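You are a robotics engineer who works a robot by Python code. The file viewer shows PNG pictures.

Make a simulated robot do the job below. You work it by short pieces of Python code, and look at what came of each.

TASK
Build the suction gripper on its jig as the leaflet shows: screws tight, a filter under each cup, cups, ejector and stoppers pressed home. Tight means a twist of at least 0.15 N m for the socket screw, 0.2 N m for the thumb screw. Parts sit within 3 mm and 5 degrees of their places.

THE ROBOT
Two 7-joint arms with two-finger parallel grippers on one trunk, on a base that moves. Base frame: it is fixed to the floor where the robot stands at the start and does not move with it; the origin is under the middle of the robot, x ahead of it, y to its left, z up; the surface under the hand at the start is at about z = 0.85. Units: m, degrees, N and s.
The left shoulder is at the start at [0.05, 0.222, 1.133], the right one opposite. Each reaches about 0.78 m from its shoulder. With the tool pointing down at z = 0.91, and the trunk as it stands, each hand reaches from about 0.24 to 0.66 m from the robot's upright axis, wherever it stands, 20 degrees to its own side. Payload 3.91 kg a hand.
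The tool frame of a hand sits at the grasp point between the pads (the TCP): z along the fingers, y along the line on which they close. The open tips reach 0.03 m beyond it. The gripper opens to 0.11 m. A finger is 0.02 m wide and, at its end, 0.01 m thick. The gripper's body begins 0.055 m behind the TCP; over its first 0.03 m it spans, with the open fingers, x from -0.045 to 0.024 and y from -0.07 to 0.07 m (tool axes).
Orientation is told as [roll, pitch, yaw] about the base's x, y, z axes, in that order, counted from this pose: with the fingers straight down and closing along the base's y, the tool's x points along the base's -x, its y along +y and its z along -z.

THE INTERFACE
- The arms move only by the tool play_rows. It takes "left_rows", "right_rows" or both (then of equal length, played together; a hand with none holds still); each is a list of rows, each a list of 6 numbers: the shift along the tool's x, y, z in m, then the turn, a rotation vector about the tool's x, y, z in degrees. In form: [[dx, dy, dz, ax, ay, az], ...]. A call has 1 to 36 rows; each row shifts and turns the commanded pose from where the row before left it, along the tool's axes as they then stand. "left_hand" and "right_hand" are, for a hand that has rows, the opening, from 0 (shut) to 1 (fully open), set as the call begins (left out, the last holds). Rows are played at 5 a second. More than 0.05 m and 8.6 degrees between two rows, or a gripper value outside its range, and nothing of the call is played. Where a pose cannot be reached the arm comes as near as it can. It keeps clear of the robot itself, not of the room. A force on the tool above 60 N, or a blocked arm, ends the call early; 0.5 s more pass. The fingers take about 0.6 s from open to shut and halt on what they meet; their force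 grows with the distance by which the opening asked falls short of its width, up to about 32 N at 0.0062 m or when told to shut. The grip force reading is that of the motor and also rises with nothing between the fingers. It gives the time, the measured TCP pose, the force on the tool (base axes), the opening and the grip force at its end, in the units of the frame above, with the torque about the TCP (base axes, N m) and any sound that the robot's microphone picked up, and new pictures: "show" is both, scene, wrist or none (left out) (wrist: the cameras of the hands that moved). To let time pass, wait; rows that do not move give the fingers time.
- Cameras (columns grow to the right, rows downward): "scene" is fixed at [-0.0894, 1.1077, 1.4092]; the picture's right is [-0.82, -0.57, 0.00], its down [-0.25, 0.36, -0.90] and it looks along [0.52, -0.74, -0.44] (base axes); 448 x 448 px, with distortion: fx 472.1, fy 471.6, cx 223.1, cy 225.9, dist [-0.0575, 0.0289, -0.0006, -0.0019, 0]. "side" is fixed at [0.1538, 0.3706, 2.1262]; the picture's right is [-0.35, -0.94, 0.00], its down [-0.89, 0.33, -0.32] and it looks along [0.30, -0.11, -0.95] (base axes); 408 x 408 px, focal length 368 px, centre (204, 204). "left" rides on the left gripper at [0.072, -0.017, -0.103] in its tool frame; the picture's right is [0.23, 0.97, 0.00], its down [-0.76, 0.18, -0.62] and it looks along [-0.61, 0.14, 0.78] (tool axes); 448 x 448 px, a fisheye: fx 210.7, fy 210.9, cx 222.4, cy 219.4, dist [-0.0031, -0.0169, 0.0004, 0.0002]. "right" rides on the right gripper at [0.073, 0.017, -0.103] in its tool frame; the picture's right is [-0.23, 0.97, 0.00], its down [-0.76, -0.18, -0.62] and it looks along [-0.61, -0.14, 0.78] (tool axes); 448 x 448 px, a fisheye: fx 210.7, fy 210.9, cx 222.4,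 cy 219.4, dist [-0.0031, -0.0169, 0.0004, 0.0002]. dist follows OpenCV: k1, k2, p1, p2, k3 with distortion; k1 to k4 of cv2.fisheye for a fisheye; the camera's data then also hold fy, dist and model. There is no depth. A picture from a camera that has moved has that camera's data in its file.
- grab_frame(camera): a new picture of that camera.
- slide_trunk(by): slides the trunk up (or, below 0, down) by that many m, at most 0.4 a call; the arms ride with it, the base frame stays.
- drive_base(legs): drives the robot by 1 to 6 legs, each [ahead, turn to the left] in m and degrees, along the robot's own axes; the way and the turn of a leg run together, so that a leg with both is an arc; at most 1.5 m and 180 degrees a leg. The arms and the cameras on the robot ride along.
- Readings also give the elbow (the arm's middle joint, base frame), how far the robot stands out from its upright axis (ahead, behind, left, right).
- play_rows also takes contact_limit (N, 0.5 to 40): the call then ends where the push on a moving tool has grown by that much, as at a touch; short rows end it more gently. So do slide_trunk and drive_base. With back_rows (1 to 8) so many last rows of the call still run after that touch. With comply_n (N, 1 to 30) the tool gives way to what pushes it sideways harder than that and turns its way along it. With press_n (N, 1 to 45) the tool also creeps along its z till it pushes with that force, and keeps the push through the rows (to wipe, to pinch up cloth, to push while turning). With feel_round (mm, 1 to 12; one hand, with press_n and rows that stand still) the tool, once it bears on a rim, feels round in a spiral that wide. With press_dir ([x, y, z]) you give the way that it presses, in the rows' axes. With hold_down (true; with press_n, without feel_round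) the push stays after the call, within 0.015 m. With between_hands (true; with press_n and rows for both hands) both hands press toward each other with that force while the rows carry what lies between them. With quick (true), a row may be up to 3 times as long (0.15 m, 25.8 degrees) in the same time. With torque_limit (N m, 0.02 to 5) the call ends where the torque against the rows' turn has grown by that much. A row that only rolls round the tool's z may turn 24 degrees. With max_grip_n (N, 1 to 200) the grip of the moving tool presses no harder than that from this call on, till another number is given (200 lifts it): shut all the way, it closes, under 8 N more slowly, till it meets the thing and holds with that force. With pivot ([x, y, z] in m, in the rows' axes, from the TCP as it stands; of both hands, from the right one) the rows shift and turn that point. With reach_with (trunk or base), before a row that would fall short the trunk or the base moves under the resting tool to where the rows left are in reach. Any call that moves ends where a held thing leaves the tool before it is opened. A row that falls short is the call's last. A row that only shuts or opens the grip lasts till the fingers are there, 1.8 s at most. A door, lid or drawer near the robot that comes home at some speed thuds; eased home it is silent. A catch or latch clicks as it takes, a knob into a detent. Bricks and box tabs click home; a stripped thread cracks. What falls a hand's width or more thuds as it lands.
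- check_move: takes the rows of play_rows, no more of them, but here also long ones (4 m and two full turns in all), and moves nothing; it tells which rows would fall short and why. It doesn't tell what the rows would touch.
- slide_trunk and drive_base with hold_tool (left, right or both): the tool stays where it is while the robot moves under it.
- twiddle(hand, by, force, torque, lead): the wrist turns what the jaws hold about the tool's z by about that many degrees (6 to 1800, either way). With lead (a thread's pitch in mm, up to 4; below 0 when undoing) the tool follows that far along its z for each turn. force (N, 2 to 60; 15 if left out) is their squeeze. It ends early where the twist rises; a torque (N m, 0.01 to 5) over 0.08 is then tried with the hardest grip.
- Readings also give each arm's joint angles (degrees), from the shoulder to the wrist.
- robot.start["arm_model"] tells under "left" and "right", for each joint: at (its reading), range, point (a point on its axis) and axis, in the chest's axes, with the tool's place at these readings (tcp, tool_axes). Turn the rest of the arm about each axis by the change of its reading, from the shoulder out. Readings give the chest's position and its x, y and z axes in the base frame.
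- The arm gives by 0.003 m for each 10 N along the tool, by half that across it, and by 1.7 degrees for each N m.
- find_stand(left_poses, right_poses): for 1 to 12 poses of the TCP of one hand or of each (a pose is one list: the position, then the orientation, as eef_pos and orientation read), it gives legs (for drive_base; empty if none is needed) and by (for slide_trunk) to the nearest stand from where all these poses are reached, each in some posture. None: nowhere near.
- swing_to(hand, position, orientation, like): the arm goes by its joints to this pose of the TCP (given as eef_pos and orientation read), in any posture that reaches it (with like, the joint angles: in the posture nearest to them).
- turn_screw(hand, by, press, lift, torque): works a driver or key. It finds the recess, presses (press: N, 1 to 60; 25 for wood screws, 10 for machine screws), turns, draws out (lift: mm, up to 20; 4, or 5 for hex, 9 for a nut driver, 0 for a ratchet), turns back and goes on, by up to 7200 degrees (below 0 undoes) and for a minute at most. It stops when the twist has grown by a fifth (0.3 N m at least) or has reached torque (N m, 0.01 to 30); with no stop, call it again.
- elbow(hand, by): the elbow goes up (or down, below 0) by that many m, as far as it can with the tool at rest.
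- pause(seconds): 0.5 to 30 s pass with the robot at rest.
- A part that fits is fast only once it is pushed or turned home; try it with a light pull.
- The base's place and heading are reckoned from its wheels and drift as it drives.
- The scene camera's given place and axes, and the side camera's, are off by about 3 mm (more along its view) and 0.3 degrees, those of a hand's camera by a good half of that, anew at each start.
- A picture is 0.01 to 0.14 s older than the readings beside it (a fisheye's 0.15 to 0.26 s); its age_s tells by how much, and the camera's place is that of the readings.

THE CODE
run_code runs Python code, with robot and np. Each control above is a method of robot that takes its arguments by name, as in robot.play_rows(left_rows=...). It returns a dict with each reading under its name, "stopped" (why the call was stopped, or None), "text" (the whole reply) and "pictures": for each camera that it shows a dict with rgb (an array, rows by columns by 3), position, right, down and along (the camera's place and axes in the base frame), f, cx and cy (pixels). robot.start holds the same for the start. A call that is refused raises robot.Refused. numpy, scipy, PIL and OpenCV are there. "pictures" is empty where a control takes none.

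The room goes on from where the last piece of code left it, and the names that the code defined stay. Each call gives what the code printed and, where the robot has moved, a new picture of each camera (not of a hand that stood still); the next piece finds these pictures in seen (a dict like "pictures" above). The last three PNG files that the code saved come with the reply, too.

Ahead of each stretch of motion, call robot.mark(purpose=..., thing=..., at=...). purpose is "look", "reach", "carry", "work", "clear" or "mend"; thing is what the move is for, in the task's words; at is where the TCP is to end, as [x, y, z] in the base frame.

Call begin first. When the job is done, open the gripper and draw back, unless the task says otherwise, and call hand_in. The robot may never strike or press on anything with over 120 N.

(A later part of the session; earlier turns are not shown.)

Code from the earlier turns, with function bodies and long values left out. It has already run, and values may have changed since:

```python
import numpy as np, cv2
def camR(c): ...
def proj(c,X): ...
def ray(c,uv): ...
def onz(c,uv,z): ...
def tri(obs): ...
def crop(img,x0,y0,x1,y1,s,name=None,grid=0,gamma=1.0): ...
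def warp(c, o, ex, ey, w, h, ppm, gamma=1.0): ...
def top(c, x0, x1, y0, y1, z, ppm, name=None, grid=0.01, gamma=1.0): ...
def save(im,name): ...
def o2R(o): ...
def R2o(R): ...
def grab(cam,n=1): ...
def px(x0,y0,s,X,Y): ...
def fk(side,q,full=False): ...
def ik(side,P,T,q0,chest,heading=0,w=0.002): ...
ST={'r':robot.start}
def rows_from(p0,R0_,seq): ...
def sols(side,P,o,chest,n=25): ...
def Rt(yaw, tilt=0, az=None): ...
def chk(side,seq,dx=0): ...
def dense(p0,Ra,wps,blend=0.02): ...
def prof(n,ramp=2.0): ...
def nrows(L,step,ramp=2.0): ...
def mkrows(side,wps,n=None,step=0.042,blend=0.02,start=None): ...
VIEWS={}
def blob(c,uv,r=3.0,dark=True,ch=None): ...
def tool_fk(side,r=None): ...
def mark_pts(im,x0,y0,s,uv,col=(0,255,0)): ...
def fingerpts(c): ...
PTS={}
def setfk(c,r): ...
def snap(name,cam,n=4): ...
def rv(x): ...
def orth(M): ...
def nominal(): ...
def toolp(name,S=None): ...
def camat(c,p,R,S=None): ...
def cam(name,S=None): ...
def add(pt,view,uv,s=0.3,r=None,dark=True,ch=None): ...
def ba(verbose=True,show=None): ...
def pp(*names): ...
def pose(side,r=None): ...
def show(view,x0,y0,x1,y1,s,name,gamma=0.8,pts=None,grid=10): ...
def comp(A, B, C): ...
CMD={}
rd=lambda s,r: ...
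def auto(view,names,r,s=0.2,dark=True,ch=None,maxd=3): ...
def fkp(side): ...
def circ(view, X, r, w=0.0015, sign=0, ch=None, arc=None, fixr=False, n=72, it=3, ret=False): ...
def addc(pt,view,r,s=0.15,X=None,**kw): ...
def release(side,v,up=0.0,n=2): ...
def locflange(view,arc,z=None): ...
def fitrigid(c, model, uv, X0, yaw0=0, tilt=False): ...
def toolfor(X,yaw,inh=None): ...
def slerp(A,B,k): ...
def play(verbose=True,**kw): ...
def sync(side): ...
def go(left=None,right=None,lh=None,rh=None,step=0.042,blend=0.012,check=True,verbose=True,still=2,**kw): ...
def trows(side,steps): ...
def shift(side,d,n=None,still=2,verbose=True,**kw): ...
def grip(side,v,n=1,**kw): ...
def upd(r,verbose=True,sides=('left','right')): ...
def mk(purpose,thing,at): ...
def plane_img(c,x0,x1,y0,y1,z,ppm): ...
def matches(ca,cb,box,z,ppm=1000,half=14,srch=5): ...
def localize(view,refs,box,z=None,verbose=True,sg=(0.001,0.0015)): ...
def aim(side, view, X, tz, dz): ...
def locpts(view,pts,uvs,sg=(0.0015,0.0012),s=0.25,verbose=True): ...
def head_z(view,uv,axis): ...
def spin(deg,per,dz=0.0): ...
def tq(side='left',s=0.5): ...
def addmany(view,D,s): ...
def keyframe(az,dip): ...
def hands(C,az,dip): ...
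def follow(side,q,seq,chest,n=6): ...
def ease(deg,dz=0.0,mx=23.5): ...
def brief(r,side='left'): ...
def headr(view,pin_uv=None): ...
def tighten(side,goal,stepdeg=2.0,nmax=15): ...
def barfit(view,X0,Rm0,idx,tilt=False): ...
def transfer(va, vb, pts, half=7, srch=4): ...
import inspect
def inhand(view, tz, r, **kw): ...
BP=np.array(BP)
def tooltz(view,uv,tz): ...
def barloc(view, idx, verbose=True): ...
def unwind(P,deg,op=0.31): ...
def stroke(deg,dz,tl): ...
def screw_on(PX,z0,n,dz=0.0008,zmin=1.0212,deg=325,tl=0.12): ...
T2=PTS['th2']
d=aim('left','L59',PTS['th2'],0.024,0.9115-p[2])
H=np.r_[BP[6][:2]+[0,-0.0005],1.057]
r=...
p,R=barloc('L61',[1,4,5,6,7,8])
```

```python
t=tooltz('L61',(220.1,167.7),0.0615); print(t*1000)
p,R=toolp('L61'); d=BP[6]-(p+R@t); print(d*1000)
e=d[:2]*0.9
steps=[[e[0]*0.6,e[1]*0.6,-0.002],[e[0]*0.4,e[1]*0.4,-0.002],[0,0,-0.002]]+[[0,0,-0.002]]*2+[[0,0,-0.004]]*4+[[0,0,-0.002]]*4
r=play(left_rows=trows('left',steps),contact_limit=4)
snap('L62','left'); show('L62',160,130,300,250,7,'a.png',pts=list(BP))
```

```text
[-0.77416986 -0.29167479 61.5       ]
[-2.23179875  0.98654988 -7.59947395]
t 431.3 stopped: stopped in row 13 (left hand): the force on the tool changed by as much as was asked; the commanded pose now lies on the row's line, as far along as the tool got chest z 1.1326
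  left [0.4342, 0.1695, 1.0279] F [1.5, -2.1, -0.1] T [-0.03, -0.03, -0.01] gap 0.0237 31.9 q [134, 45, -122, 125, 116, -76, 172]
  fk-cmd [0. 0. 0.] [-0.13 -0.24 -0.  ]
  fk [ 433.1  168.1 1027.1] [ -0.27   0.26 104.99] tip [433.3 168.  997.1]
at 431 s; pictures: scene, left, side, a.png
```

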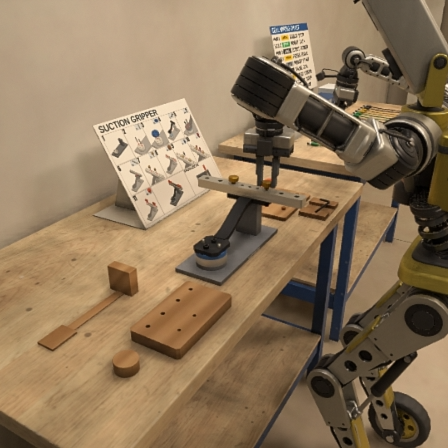

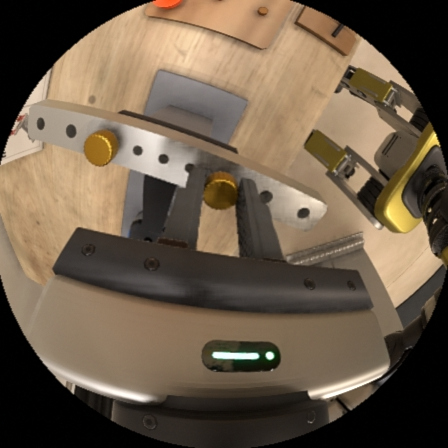

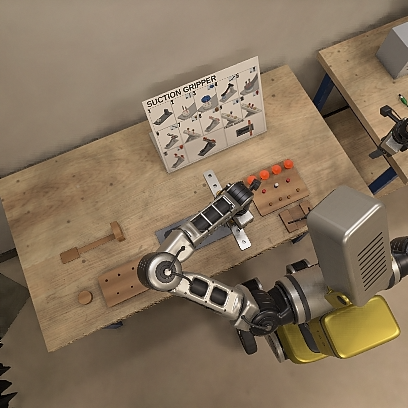

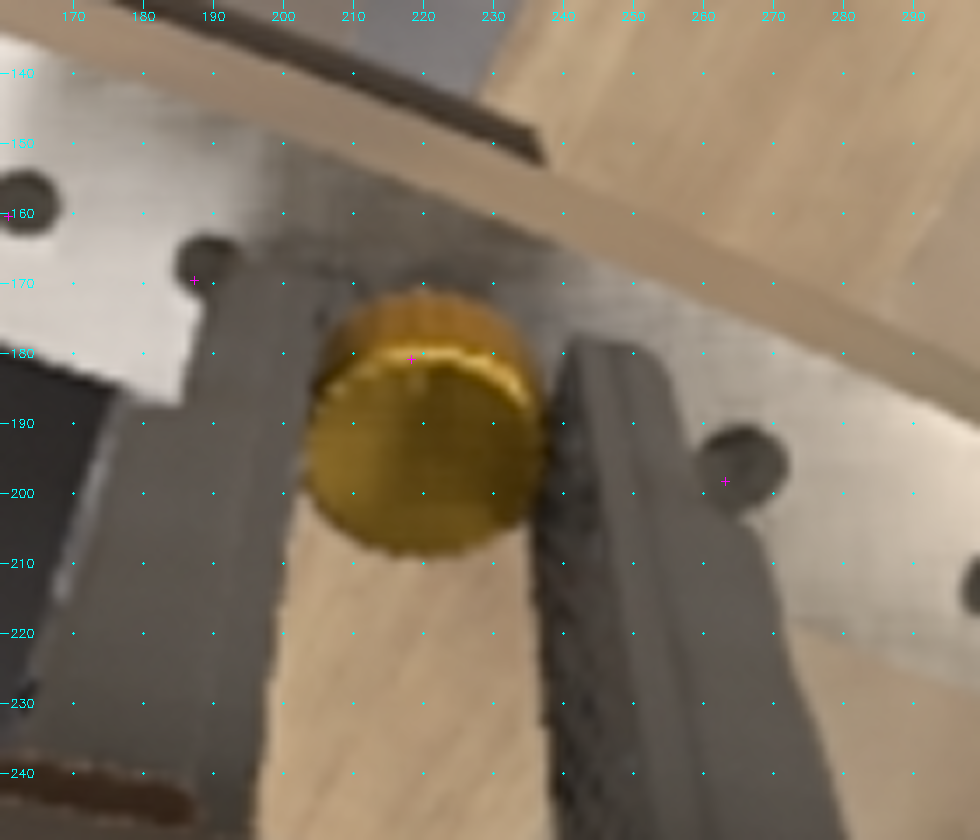

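```python
mk('work','second thumb screw',[BP[6][0],BP[6][1],1.023])
print(robot.check_move(left_rows=ease(325))['text'][:200])
r=play(False,left_rows=ease(325),press_n=4,torque_limit=0.15); brief(r); print(r['left_eef_pos'],r['left_elbow'],[l for l in r['text'].split('\n') if 'allow' in l or 'sound' in l])
def mpose(side='left'):
    p,R=pose(side); return 0.5*(p+np.array(ST['r'][side+'_eef_pos'])),R
def unwind(P,deg,op=0.31,gain=0.5):
    p,R=mpose('left'); d=(np.asarray(P)-p)*gain
    n=len(ease(deg)); u=np.diff(np.r_[0,prof(n,1.5)[0]]); rows=[[0.]*6]; Rc=CMD['left'][1].copy()
    for a in u:
        rows.append([float(x) for x in np.r_[Rc.T@(d*a),0,0,-deg*a]]); Rc=Rc@rv([0,0,np.radians(-deg*a)])
    return play(False,left_rows=rows,left_hand=op)
if not r['stopped']:
    r=unwind(np.r_[BP[6][:2],1.0262],318); brief(r)
    r=stroke(325,0.001,0.12); brief(r)
snap('L63','left'); show('L63',160,130,300,250,7,'a.png',pts=list(BP))
```

```text
every row is in reach
  t 435.2 None [ 433.4  168.3 1026.5] [-1.000e-01  4.000e-01  1.402e+02] F [4.8, 1.0, 2.0] Tz 0.02 gap 0.0237 q7 -144.1
[0.4348, 0.1676, 1.0269] [0.3441, 0.4424, 1.1649] ["left joints allow a turn about the tool's z of: [30.0, -320.0]"]
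  t 439.4 None [ 432.9  171.3 1026. ] [-0.  -0.1 98.2] F [0.2, 0.3, -0.2] Tz 0.0 gap 0.0335 q7 170.4
  t 443.4 None [ 433.4  170.9 1024.4] [1.000e-01 1.000e-01 1.328e+02] F [0.0, 0.3, 4.7] Tz 0.02 gap 0.0233 q7 -151.6
at 443 s; pictures: scene, left, side, a.png
```

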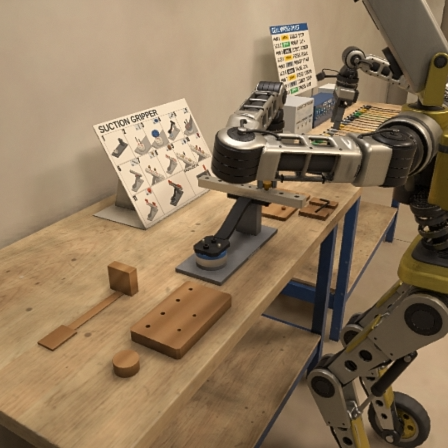

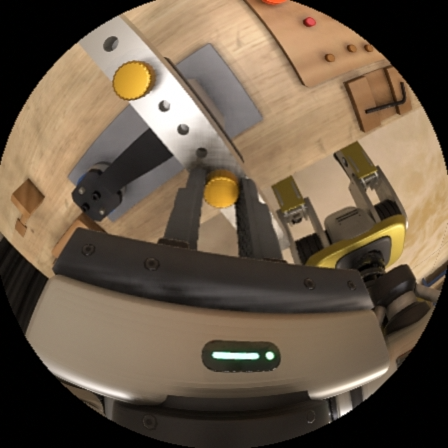

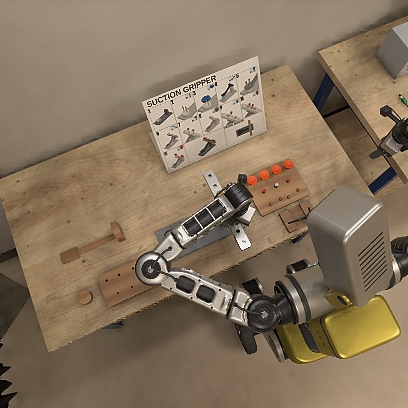

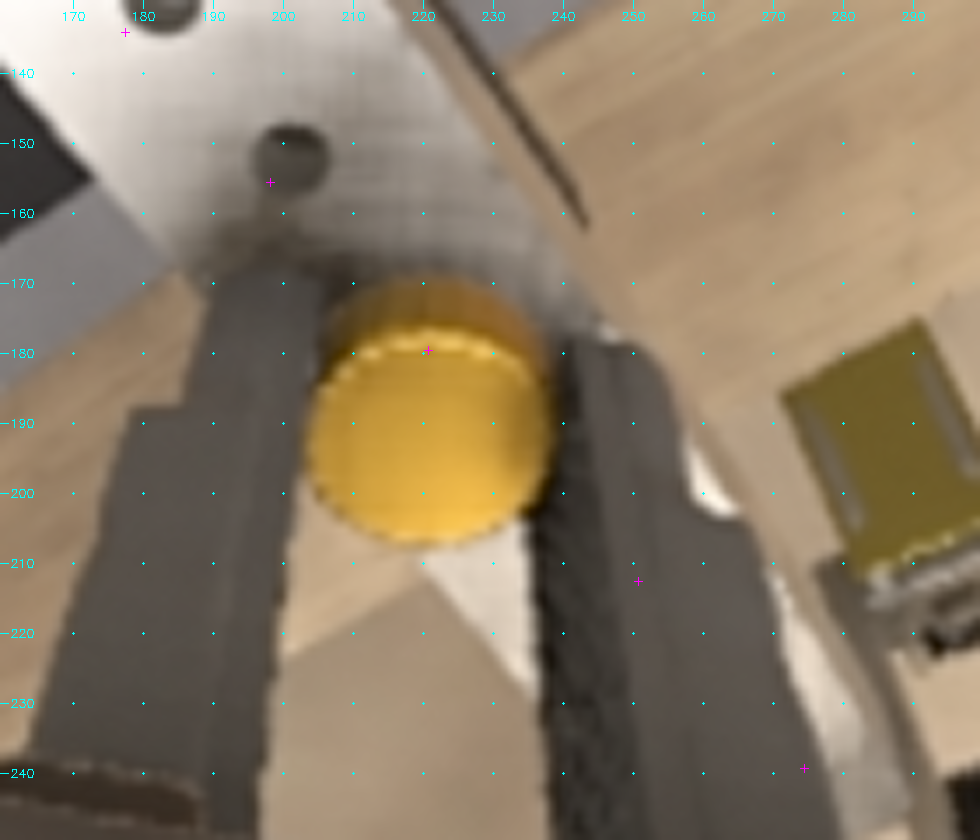

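```python
r=screw_on(BP[6][:2],1.0248,3,dz=0.0009,zmin=1.0228,deg=322)
snap('L64','left'); show('L64',160,130,300,250,7,'a.png',pts=list(BP))
```

```text
t 447.9 None [ 433.9  168.6 1023.9] [ 0.1  0.  94.9] F [-0.5, -1.2, 0.4] Tz -0.03 gap 0.0341 q7 167.5
  t 451.9 None [ 433.9  171.3 1022.7] [-1.000e-01 -1.000e-01  1.331e+02] F [-0.2, 2.8, 0.2] Tz 0.03 gap 0.0232 q7 -150.9
  t 455.9 None [ 432.8  169.5 1022.3] [ 0.   0.  95.1] F [-0.1, 0.8, 0.1] Tz 0.01 gap 0.0344 q7 167.9
  t 459.9 None [ 434.3  169.3 1021.6] [ 1.000e-01 -1.000e-01  1.329e+02] F [-0.4, 0.0, 0.3] Tz 0.02 gap 0.0238 q7 -151.3
  t 464.0 None [ 434.9  169.  1022. ] [-0.1  0.2 95.1] F [0.4, 0.0, -1.3] Tz 0.0 gap 0.0337 q7 167.6
  t 466.9 stopped in row 11 (left hand): the torque grew by the amount asked; the commanded pose is now the measured one [ 434.   169.3 1021.8] [ -0.2  -0.1 -72.2] F [-0.3, -1.5, 0.6] Tz -0.11 gap 0.0231 q7 2.4
at 467 s; pictures: scene, left, side, a.png
```

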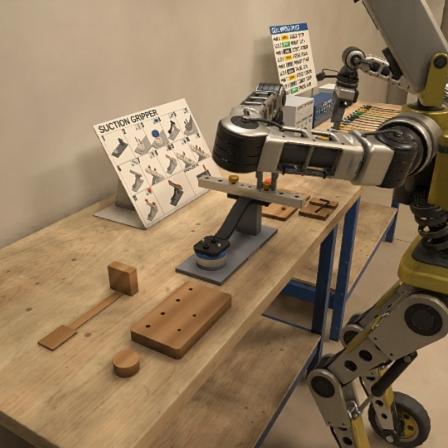

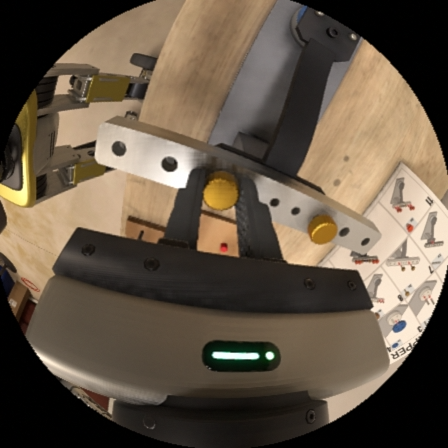

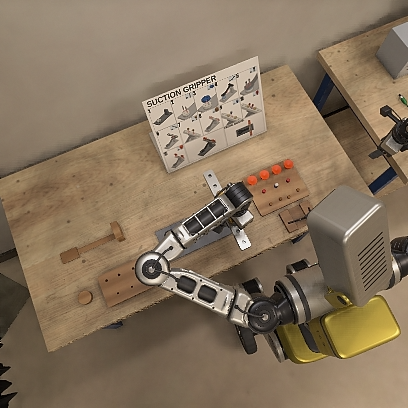

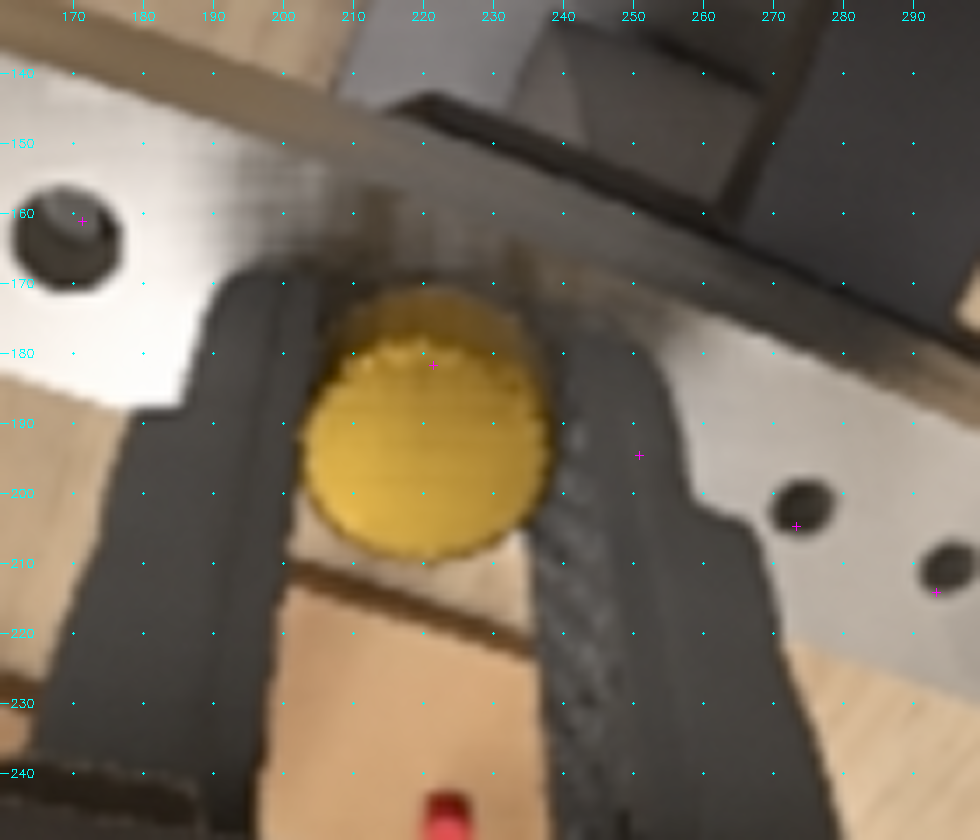

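```python
r=play(False,left_rows=spin(12,3.0)); brief(r)
r=tighten('left',0.28,3.0,7)
```

```text
t 468.0 None [ 432.9  169.2 1021.2] [ -0.1  -0.  -83.7] F [-0.9, -1.0, 1.2] Tz 0.23 gap 0.0231 q7 -9.2
   0 Tz 0.3 yaw -86.7 gap 0.0232 F [1.7, -2.4, 0.8] []
at 469 s; pictures: scene, left, side
```

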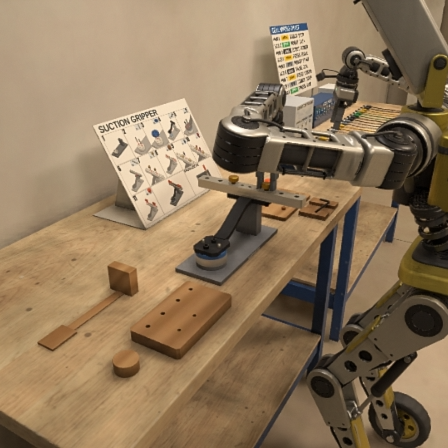

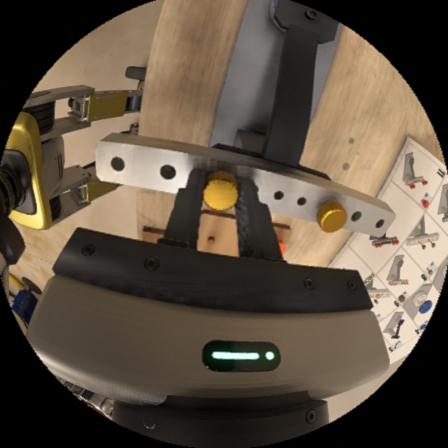

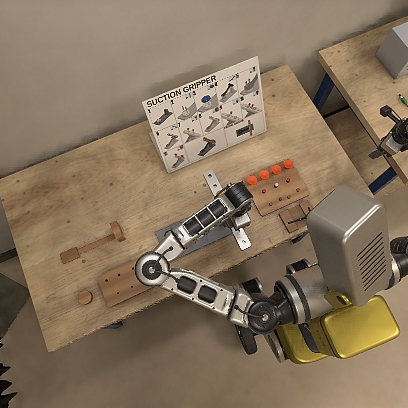

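```python
r=tighten('left',0.28,3.0,2)
pp('f','st','ej','c1','c2','c3','c4')
best=[]
for v in VIEWS:
    c=cam(v)
    try:
        uv=proj(c,[PTS['f1'],PTS['f1']+[0.005,0,0],PTS['f1']+[0,0.005,0]])
    except Exception as e: continue
    if 20<uv[0,0]<428 and 10<uv[0,1]<260 and (PTS['f1']-c['position'])@np.array(c['along'])>0: best.append((np.linalg.norm(PTS['f1']-c['position']).round(3),v,uv[0].round(0)))
print(sorted(best,key=lambda a:a[0])[:25])
```

```text
0 Tz 0.32 yaw -89.4 gap 0.0232 F [0.2, 0.1, 0.4] []
fl_far [485.7 358.8 889.1]
fl_near [443.8 355.3 889.1]
fl_l [462.9 378.1 889.1]
fl_r [465.7 345.  889.1]
fl_c [464.7 357.  889.1]
f1 [472.2  -3.1 867.8]
f2 [478.1 -44.1 867.8]
f3 [474.3 -75.6 867.8]
f4 [ 488.2 -118.2  867.8]
st1 [525.4   1.  871.5]
st2 [533.5 -98.7 871.5]
ej [529.2 -48.9 881.8]
c1 [572.7  29.8 889.7]
c2 [577.1 -19.9 889.7]
c3 [581.  -69.6 889.7]
c4 [ 585.1 -119.   889.7]
[(np.float64(0.142), 'R3', array([342.,  61.])), (np.float64(0.157), 'R10', array([332.,  54.])), (np.float64(0.168), 'R2', array([320.,  67.])), (np.float64(0.274), 'R7', array([247.,  18.])), (np.float64(0.275), 'R6', array([247.,  19.])), (np.float64(0.275), 'R8', array([248.,  18.])), (np.float64(0.281), 'L62', array([262.,  10.])), (np.float64(0.29), 'L63', array([323.,  48.])), (np.float64(0.296), 'R15', array([373., 214.])), (np.float64(0.305), 'R14', array([368., 216.])), (np.float64(0.307), 'L53', array([347.,  79.])), (np.float64(0.309), 'L61', array([260.,  17.])), (np.float64(0.315), 'R13', array([367., 218.])), (np.float64(0.321), 'L55', array([355., 132.])), (np.float64(0.325), 'L52', array([338.,  76.])), (np.float64(0.336), 'L51', array([336.,  77.])), (np.float64(0.338), 'L40', array([154., 155.])), (np.float64(0.338), 'L41', array([154., 155.])), (np.float64(0.338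), 'L46', array([155., 155.])), (np.float64(0.339), 'L54', array([341., 175.])), (np.float64(0.342), 'L56', array([108., 189.])), (np.float64(0.352), 'L57', array([130., 212.])), (np.float64(0.354), 'L58', array([135., 215.])), (np.float64(0.356), 'L64', array([188., 237.])), (np.float64(0.406), 'L38', array([168., 140.]))]
at 469 s; pictures: scene, side
```

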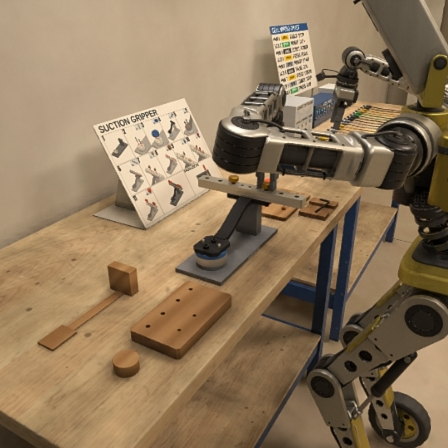

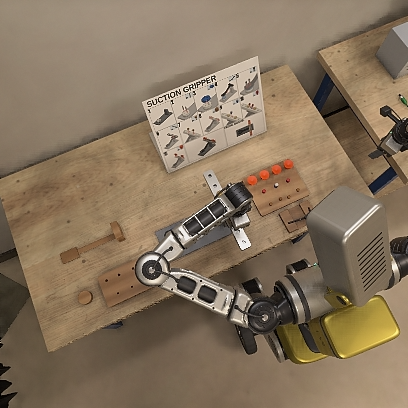

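```python
show('R3',180,0,400,140,5,'a.png',pts=['f1','f2','f3','f4','st1','st2','ej'])
show('R2',180,0,400,140,5,'b.png',pts=['f1','f2','f3','f4','st1','st2','ej'])
show('L54',300,80,430,200,8,'c.png',pts=['f1','f2','f3','f4','st1','st2','ej','c1','c2','c3','c4'])
```

```text
at 469 s; pictures: a.png, b.png, c.png
```

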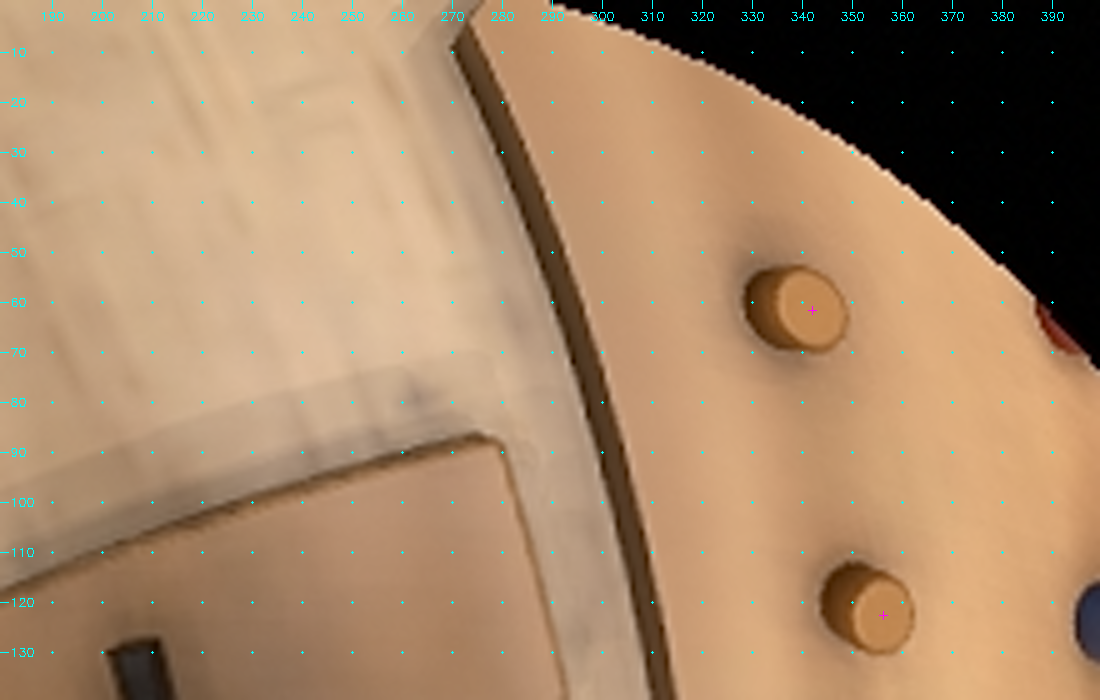

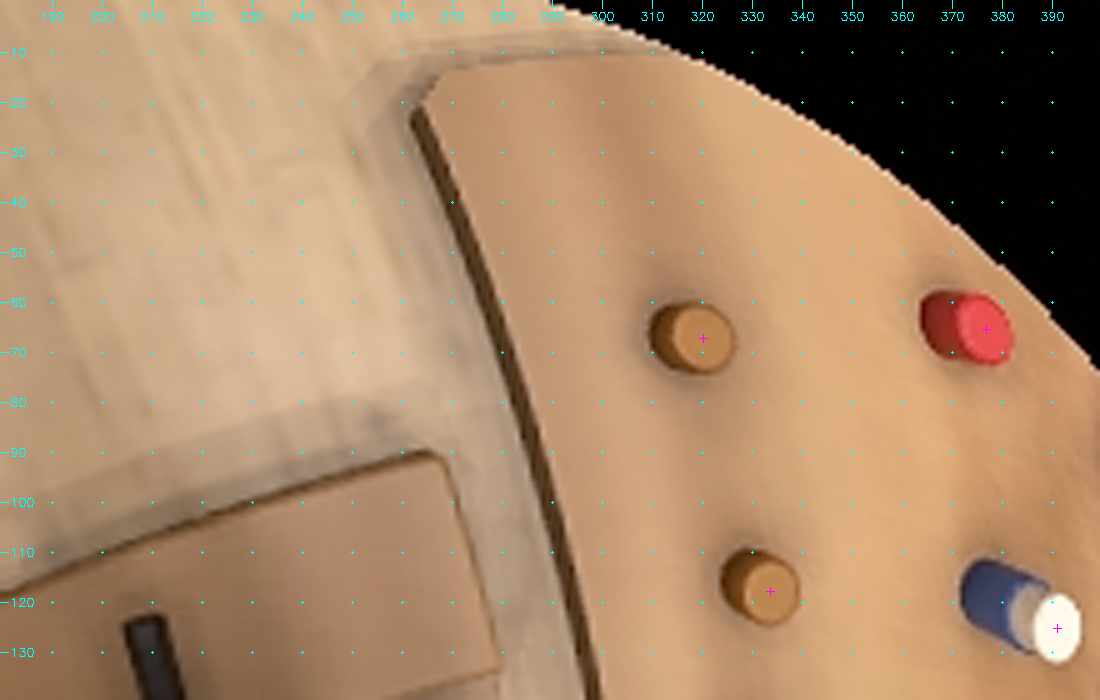

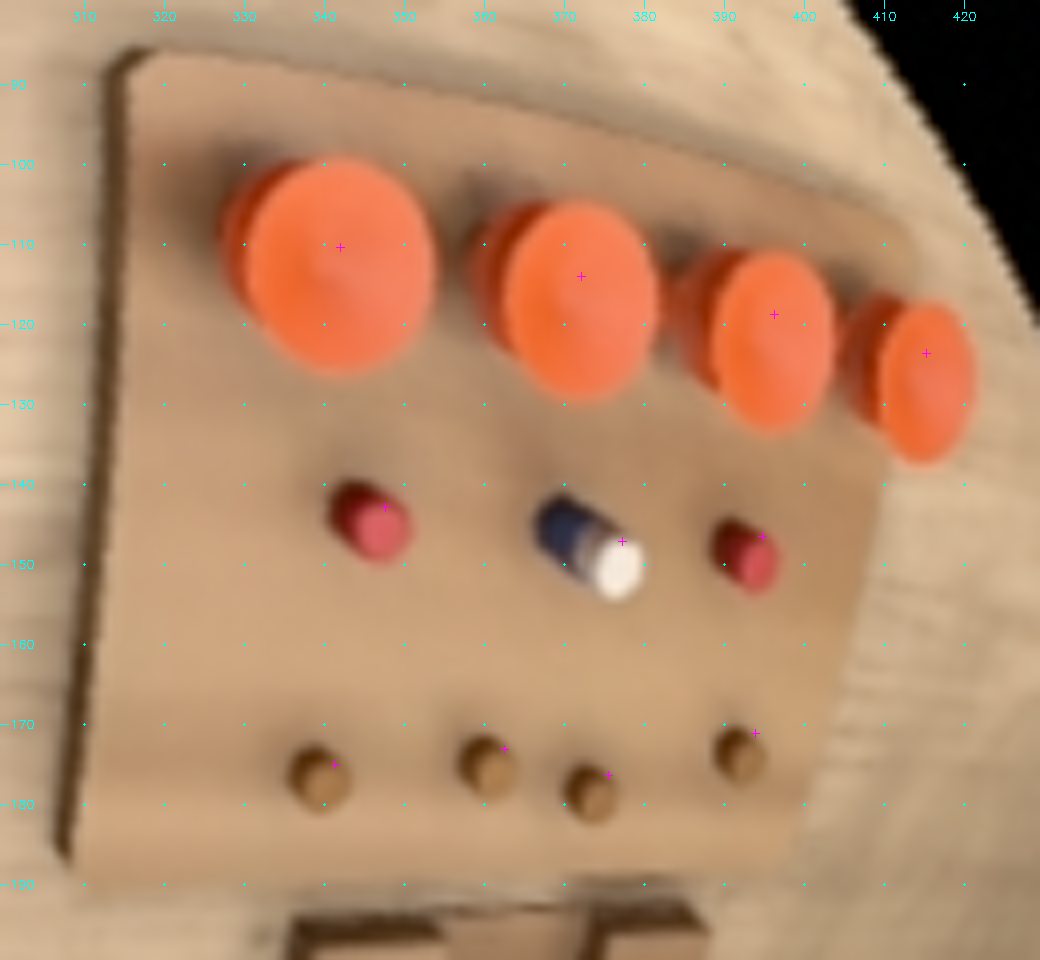

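```python
for v in ['R3','R10','R2']:
    c=cam(v)
    for f in ['f1','f2','f3','f4']:
        uv=proj(c,PTS[f])[0]
        if np.hypot(uv[0]-222,uv[1]-219)>212 or uv[1]>240: continue
        d=c['position']-PTS[f]; az=np.degrees(np.arctan2(d[1],d[0]))
        X,r,e=circ(c,PTS[f],0.0055,w=0.001,sign=-1,arc=[(az-70,az+70)],fixr=True)
        X2,r2,e2=circ(c,PTS[f],0.0055,w=0.001,sign=0)
        # bottom edge
        out=[]
        for h in (0.006,0.007,0.008):
            Xb,rb,eb=circ(c,X2-[0,0,h],r2,w=0.0012,sign=1,arc=[(az-75,az+75)],fixr=True)
            u=d[:2]/np.linalg.norm(d[:2]); out.append(round(float(h*1000+((Xb-X2)[:2]@u)*1000*d[2]/np.linalg.norm(d[:2])),2))
        print(v,f,(X2*1000).round(2),'r %.2f e %.2f'%(r2*1000,e2),'h',out)
print([k for k in PTS if 'tr' in k or 'ray' in k]); pp('tr','rt')
```

```text
R3 f1 [472.53  -3.06 867.79] r 5.25 e 0.09 h [9.19, 9.34, 9.49]
R3 f2 [478.57 -44.55 867.79] r 5.32 e 0.11 h [8.83, 8.96, 9.09]
R3 f3 [474.72 -76.58 867.79] r 5.47 e 0.16 h [8.37, 8.48, 8.6]
R3 f4 [ 488.19 -118.97  867.78] r 6.13 e 0.14 h [6.48, 6.57, 6.67]
R10 f1 [472.17  -2.99 867.79] r 5.28 e 0.10 h [9.24, 9.38, 9.53]
R10 f2 [478.11 -44.42 867.79] r 5.33 e 0.13 h [8.92, 9.05, 9.18]
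R10 f3 [474.38 -76.14 867.79] r 5.34 e 0.14 h [8.76, 8.88, 9.0]
R10 f4 [ 488.37 -119.82  867.78] r 5.41 e 0.17 h [8.41, 8.5, 8.59]
R2 f1 [472.74  -3.28 867.79] r 5.31 e 0.11 h [9.61, 9.75, 9.89]
R2 f2 [478.71 -44.7  867.79] r 5.35 e 0.13 h [8.99, 9.11, 9.22]
R2 f3 [474.98 -76.7  867.79] r 5.57 e 0.16 h [8.72, 8.83, 8.93]
R2 f4 [ 488.05 -118.57  867.78] r 6.33 e 0.20 h [5.36, 5.45, 5.53]
[]
at 469 s; pictures: none, as the robot has not moved
```

```python
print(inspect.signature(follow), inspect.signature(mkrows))
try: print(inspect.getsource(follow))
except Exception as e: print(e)
print(ST['r']['left_elbow'], ST['r']['left_joint angles'])
p,R=pose('left'); F=PTS['f1']
seq=[(p+[0,0,0.035],R),(np.array([0.465,0.04,1.04]),Rt(-20)),(np.r_[F[:2],0.96],Rt(5)),(np.r_[F[:2],0.893],Rt(5))]
print(chk('left',seq))
for k in ['f4','c1','c2','c3','c4']:
    for yaw in (5,-85,95):
        print(k,yaw,chk('left',seq[:2]+[(np.r_[PTS[k][:2],0.96],Rt(yaw)),(np.r_[PTS[k][:2],0.893],Rt(yaw))]))
```

```text
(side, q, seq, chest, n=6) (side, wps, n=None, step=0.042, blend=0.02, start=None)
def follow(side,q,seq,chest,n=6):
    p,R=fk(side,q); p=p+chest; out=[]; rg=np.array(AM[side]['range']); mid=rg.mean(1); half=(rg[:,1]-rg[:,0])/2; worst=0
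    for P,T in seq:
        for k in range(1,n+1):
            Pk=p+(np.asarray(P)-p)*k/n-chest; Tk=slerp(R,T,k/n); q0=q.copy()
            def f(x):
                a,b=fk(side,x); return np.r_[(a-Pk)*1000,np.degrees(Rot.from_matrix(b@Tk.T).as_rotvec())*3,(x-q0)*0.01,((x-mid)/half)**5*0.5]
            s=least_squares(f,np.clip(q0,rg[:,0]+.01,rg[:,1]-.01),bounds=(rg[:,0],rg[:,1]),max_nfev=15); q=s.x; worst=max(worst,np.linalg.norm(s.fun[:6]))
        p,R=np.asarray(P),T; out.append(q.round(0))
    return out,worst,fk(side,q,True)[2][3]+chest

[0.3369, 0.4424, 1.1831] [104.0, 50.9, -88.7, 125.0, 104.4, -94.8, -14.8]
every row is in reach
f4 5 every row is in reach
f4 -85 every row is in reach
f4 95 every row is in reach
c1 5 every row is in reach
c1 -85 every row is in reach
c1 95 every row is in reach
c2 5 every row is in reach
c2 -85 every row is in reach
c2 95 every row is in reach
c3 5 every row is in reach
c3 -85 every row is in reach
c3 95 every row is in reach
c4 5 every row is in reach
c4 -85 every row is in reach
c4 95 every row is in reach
at 469 s; pictures: scene, side
```

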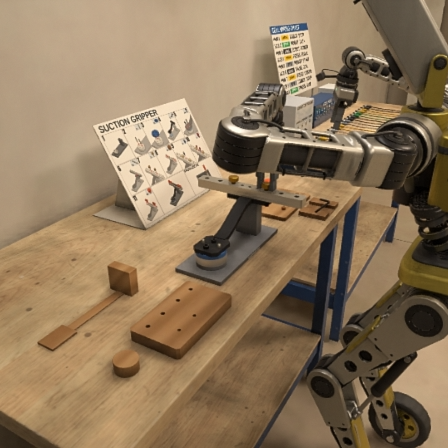

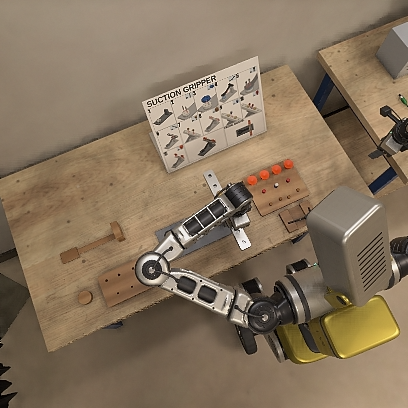

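```python
q=np.array(ST['r']['left_joint angles']); ch=np.array(ST['r']['chest position'])
for k in ['f1','f4','c4']:
    o,w,el=follow('left',q,seq[:2]+[(np.r_[PTS[k][:2],0.96],Rt(5)),(np.r_[PTS[k][:2],0.893],Rt(5))],ch)
    print(k,o[-1],round(w,2),el.round(3), (np.array(fk('left',o[-1],True)[2])+ch).round(3)[[1,3,5]].tolist())
```

```text
f1 [  97.   14. -107.  102.   94.  -74.   92.] 0.02 [0.435 0.273 1.161] [[0.143, 0.221, 1.132], [0.435, 0.275, 1.162], [0.472, -0.0, 1.082]]
f4 [  91.   -8. -101.   76.   94.  -80.   88.] 0.02 [0.435 0.161 1.133] [[0.143, 0.221, 1.132], [0.435, 0.16, 1.133], [0.487, -0.119, 1.082]]
c4 [ 87. -17. -96.  43.  92. -84.  64.] 0.02 [0.422 0.117 1.113] [[0.143, 0.221, 1.132], [0.421, 0.115, 1.115], [0.582, -0.123, 1.088]]
at 469 s; pictures: none, as the robot has not moved
```

```python
p,R=pose('left'); F=PTS['f1']
mk('clear','second thumb screw',p+[0,0,0.03])
r=play(False,left_rows=[[0.]*6],left_hand=0.3); sync('left')
r=shift('left',[0,0,0.02],n=2,still=0,verbose=False)
mk('reach','first filter',[F[0],F[1],0.8935])
r=go(left=[(p+[0.003,-0.01,0.04],R),(np.array([0.465,0.04,1.04]),Rt(-20)),(np.r_[F[:2],0.96],Rt(5)),(np.r_[F[:2],0.910],Rt(5))],blend=0.025,lh=0.22)
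print(r['left_elbow'])
snap('L65','left'); show('L65',130,110,310,260,6,'a.png',pts=['f1','f2','f3','f4','st1','st2','ej'])
```

```text
t 474.4 stopped: None chest z 1.1324
  left [0.4729, -0.0023, 0.9086] F [-0.5, -0.5, 0.4] T [0.01, 0.0, -0.01] gap 0.0242 0.1 q [99, 14, -106, 102, 96, -75, 90]
  fk-cmd [ 0.8  0.9 -0.1] [ 0.12  0.09 -0.43]
  fk [472.9  -2.3 909.9] [0.12 0.08 4.57] tip [472.9  -2.2 879.9]
[0.4311, 0.2737, 1.1745]
at 475 s; pictures: scene, left, side, a.png
```

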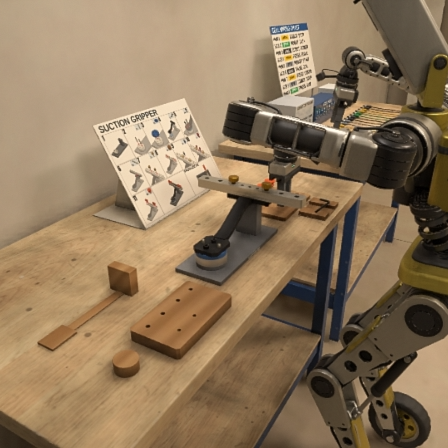

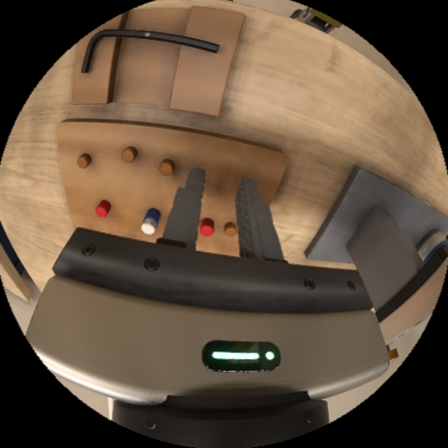

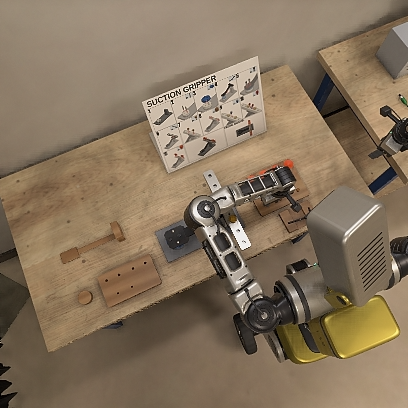

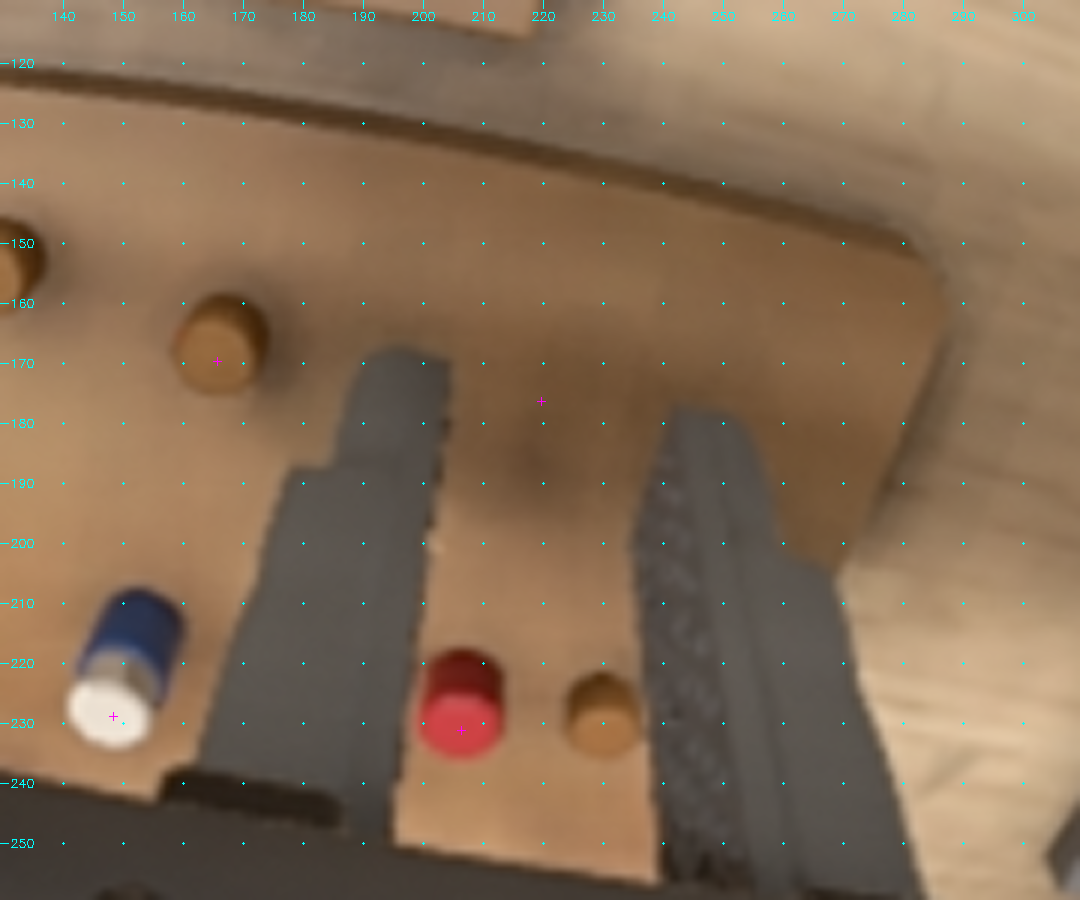

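```python
print(ST['r']['text'][-600:])
snap('side7','side'); snap('scene9','scene')
show('L65',60,130,260,250,5,'a.png',pts=['f1','f2','f3','f4','st1','st2','ej'])
ims=[]
for v in ['L63','L64']:
    u=proj(cam(v),PTS['f1'])[0].astype(int); x0=min(max(u[0]-60,0),328); y0=max(u[1]-45,0)
    ims.append(show(v,x0,y0,x0+120,y0+90,5,None,pts=['f1','f2','f3','f4','st1','st2','ej']))
save(np.hstack(ims),'b.png')
print(onz(cam('L65'),(230,231),0.8678)*1000)
```

```text
4.0, 9.2, -149.9]
right_wrist_force: [0.3, -0.3, 0.2]
right_mean force: [-0.41, 0.22, 0.2]
right_ft_torque: [0.02, 0.01, 0.03]
right_finger_gap: 0.0609
right_grasp_force: 0.0
right_joint angles: [100.3, 79.3, -78.1, 113.7, -84.0, 100.6, 5.6]
right_elbow: [0.2159, -0.5095, 1.1496]
left joints allow a turn about the tool's z of: [260.0, -80.0]
trunk travel left (down, up): [-0.376, 0.106]
robot x, y, heading: [0.0907, -0.004, 0.3]
stands out: [0.46, 0.293, 0.33, 0.574]
chest position: [0.0929, -0.0009, 1.1324]
chest axes: [[1.0, 0.0042, 0.0], [-0.0042, 1.0, 0.0], [0.0, 0.0, 1.0]]
stops so far: 1
[[522.06110466  22.21675324 867.8       ]]
at 475 s; pictures: a.png, b.png
```

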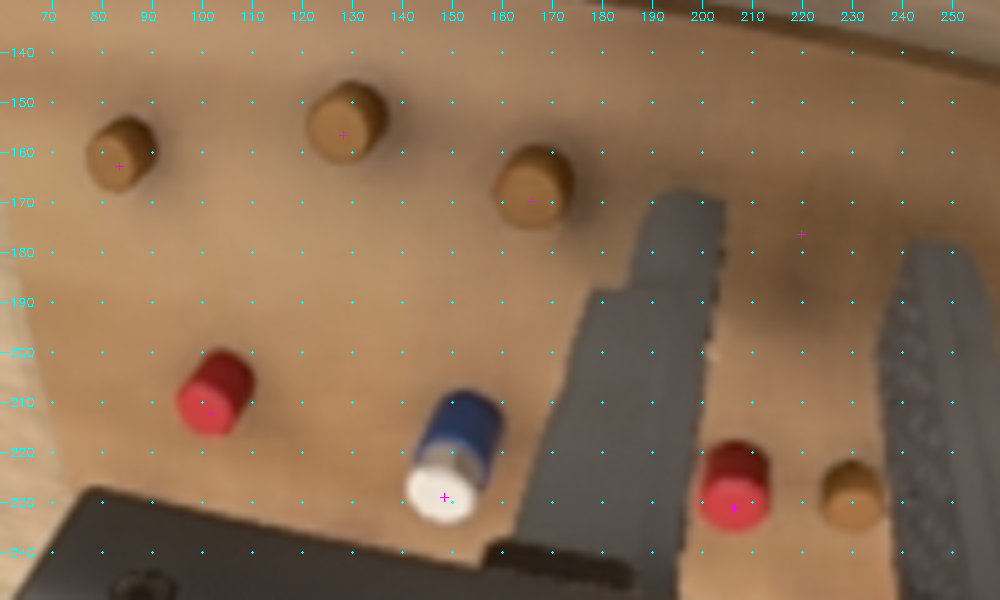

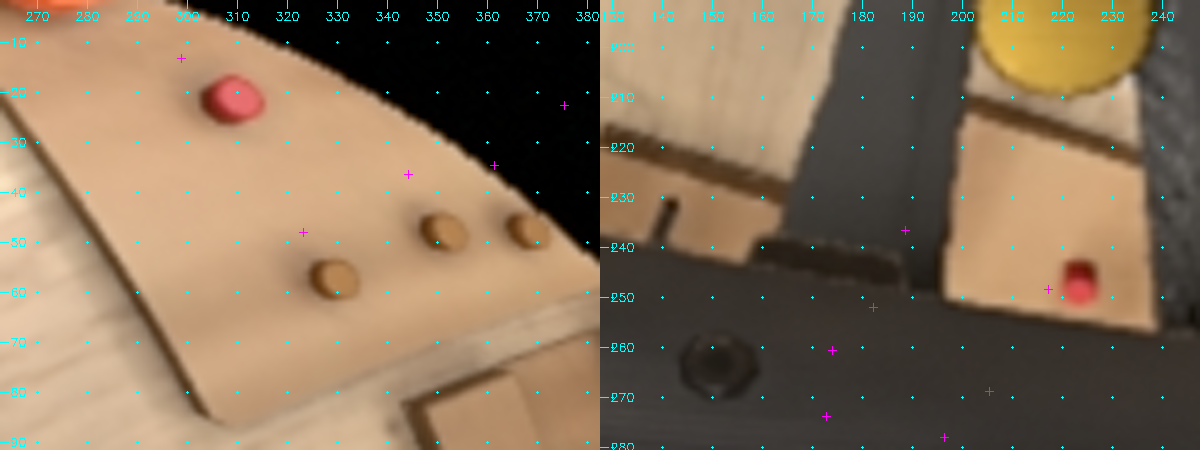

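```python
snap('L65b','left')
print(np.abs(np.asarray(VIEWS['L65b']['rgb'],float)-VIEWS['L65']['rgb'])[220:240,220:240].mean())
uvs=[(165.7,168.2),(128,155.3),(82.8,161.8),(206.2,230.5),(101.5,211.2),(147.8,228.3)]
p,R=locpts('L65',['f2','f3','f4','st1','st2','ej'],uvs)
F=onz(cam('L65'),(229.9,231.2),0.8678)[0]; print(F*1000,p*1000); PTS['f1old']=PTS['f1'].copy(); F1=F.copy()
mk('reach','first filter',[F[0],F[1],0.8935])
r=go(left=[(np.array([0.497,0.011,0.926]),Rt(-45)),(np.r_[F[:2]-[0.001,0],0.922],Rt(-81)),(np.r_[F[:2]-[0.001,0],0.910],Rt(-81))],blend=0.008,lh=0.2)
snap('L66','left'); show('L66',150,130,290,250,7,'a.png',pts=[F,'f2','f3','f4','st1','st2','ej'])
```

```text
1.4533333333333334
   L65 d [ 1.09  0.24 -0.3  -0.    0.    0.01] res px [-0.1  0.3 -0.1  0.1  0.1 -0.1  0.1 -0.1 -0.3  0.   0.3 -0.2]
[523.14868361  22.35660271 867.8       ] [474.00215999  -2.03277389 909.63323168]
t 478.1 stopped: None chest z 1.1371
  left [0.5218, 0.0234, 0.9086] F [0.1, -0.3, 0.0] T [0.01, 0.03, 0.01] gap 0.0223 0.0 q [96, 17, -104, 93, 95, -78, -6]
  fk-cmd [-0.8 -0.1 -0.3] [ 0.17 -0.03  0.07]
  fk [521.3  22.2 909.7] [ 5.000e-02  1.700e-01 -8.093e+01] tip [521.3  22.3 879.7]
at 478 s; pictures: scene, left, side, a.png
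```

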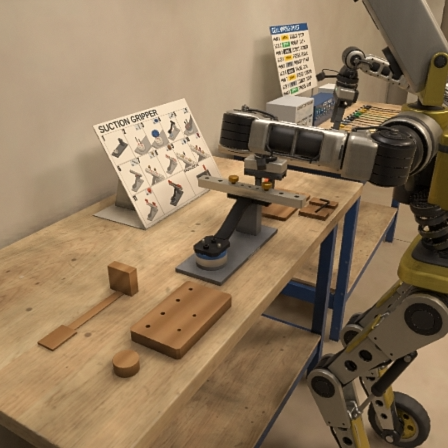

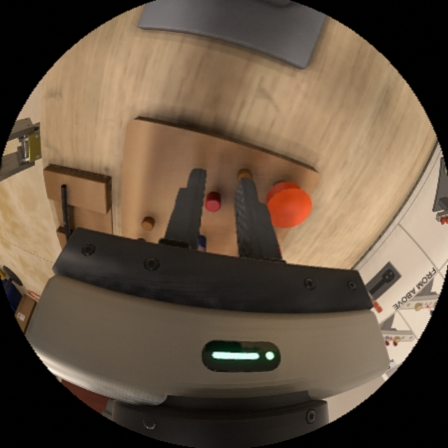

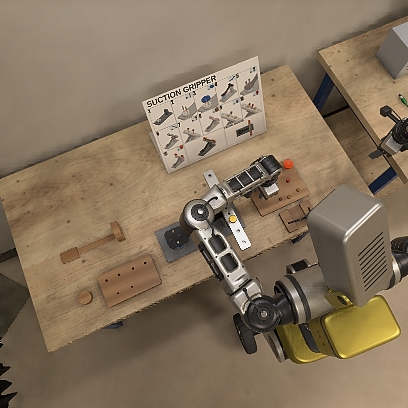

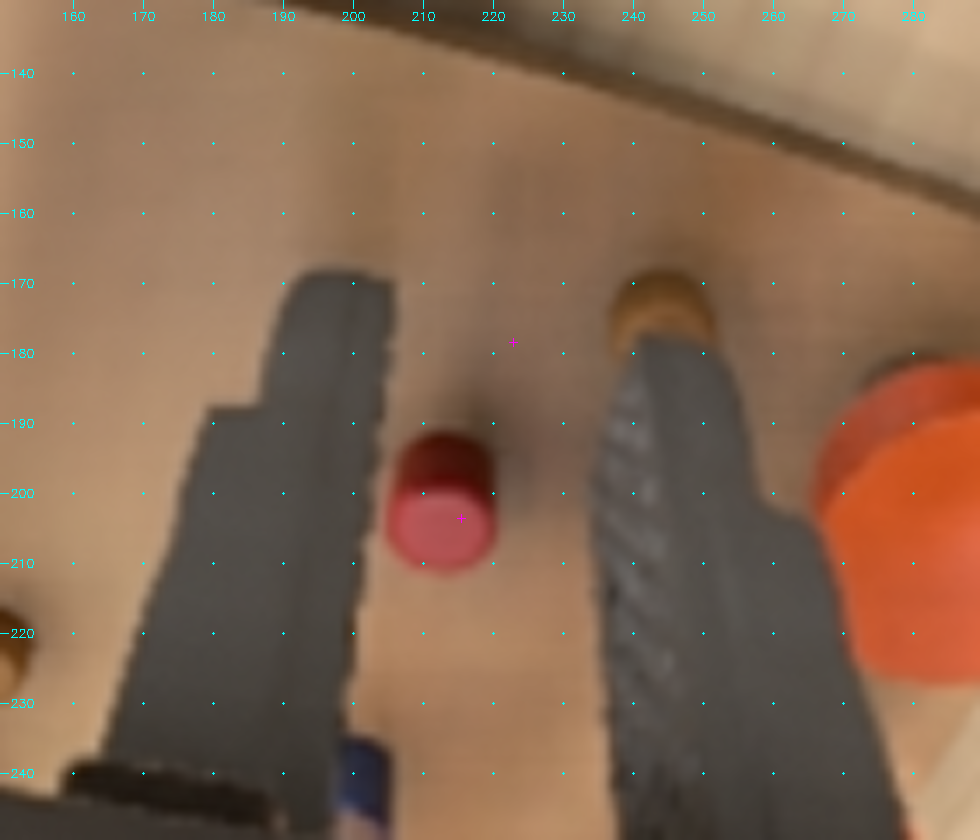

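```python
print(ST['r']['time_s'])
p,R=locpts('L66',['f2','st1'],[(147.3,224.6),(212.6,205.2)])
print(tri([(cam('L65'),(229.9,231.2)),(cam('L66'),(244,178.7))]))
print(onz(cam('L66'),(244,178.7),0.8678)*1000)
a=robot.grab_frame(camera='left'); print(a['text'][:300])
snap('L66b','left')
ims=[show(v,215,150,285,215,8,None,pts=[]) for v in ['L66','L66b']]; save(np.hstack(ims),'a.png')
snap('side8','side')
ims=[show(v,235,150,315,230,7,None,pts=[]) for v in ['side6','side7']]; save(np.hstack(ims),'b.png')
```

```text
478.1
   L66 d [ 1.92  1.1  -1.48 -0.    0.    0.02] res px [ 0.1  0.3 -0.1 -0.3]
(array([0.54102234, 0.02598088, 0.85188531]), [array([-2.83,  2.82]), array([-2.38, -4.29])])
[[539.69126825  30.03822671 867.8       ]]
taken
at 478 s; pictures: a.png, b.png
```

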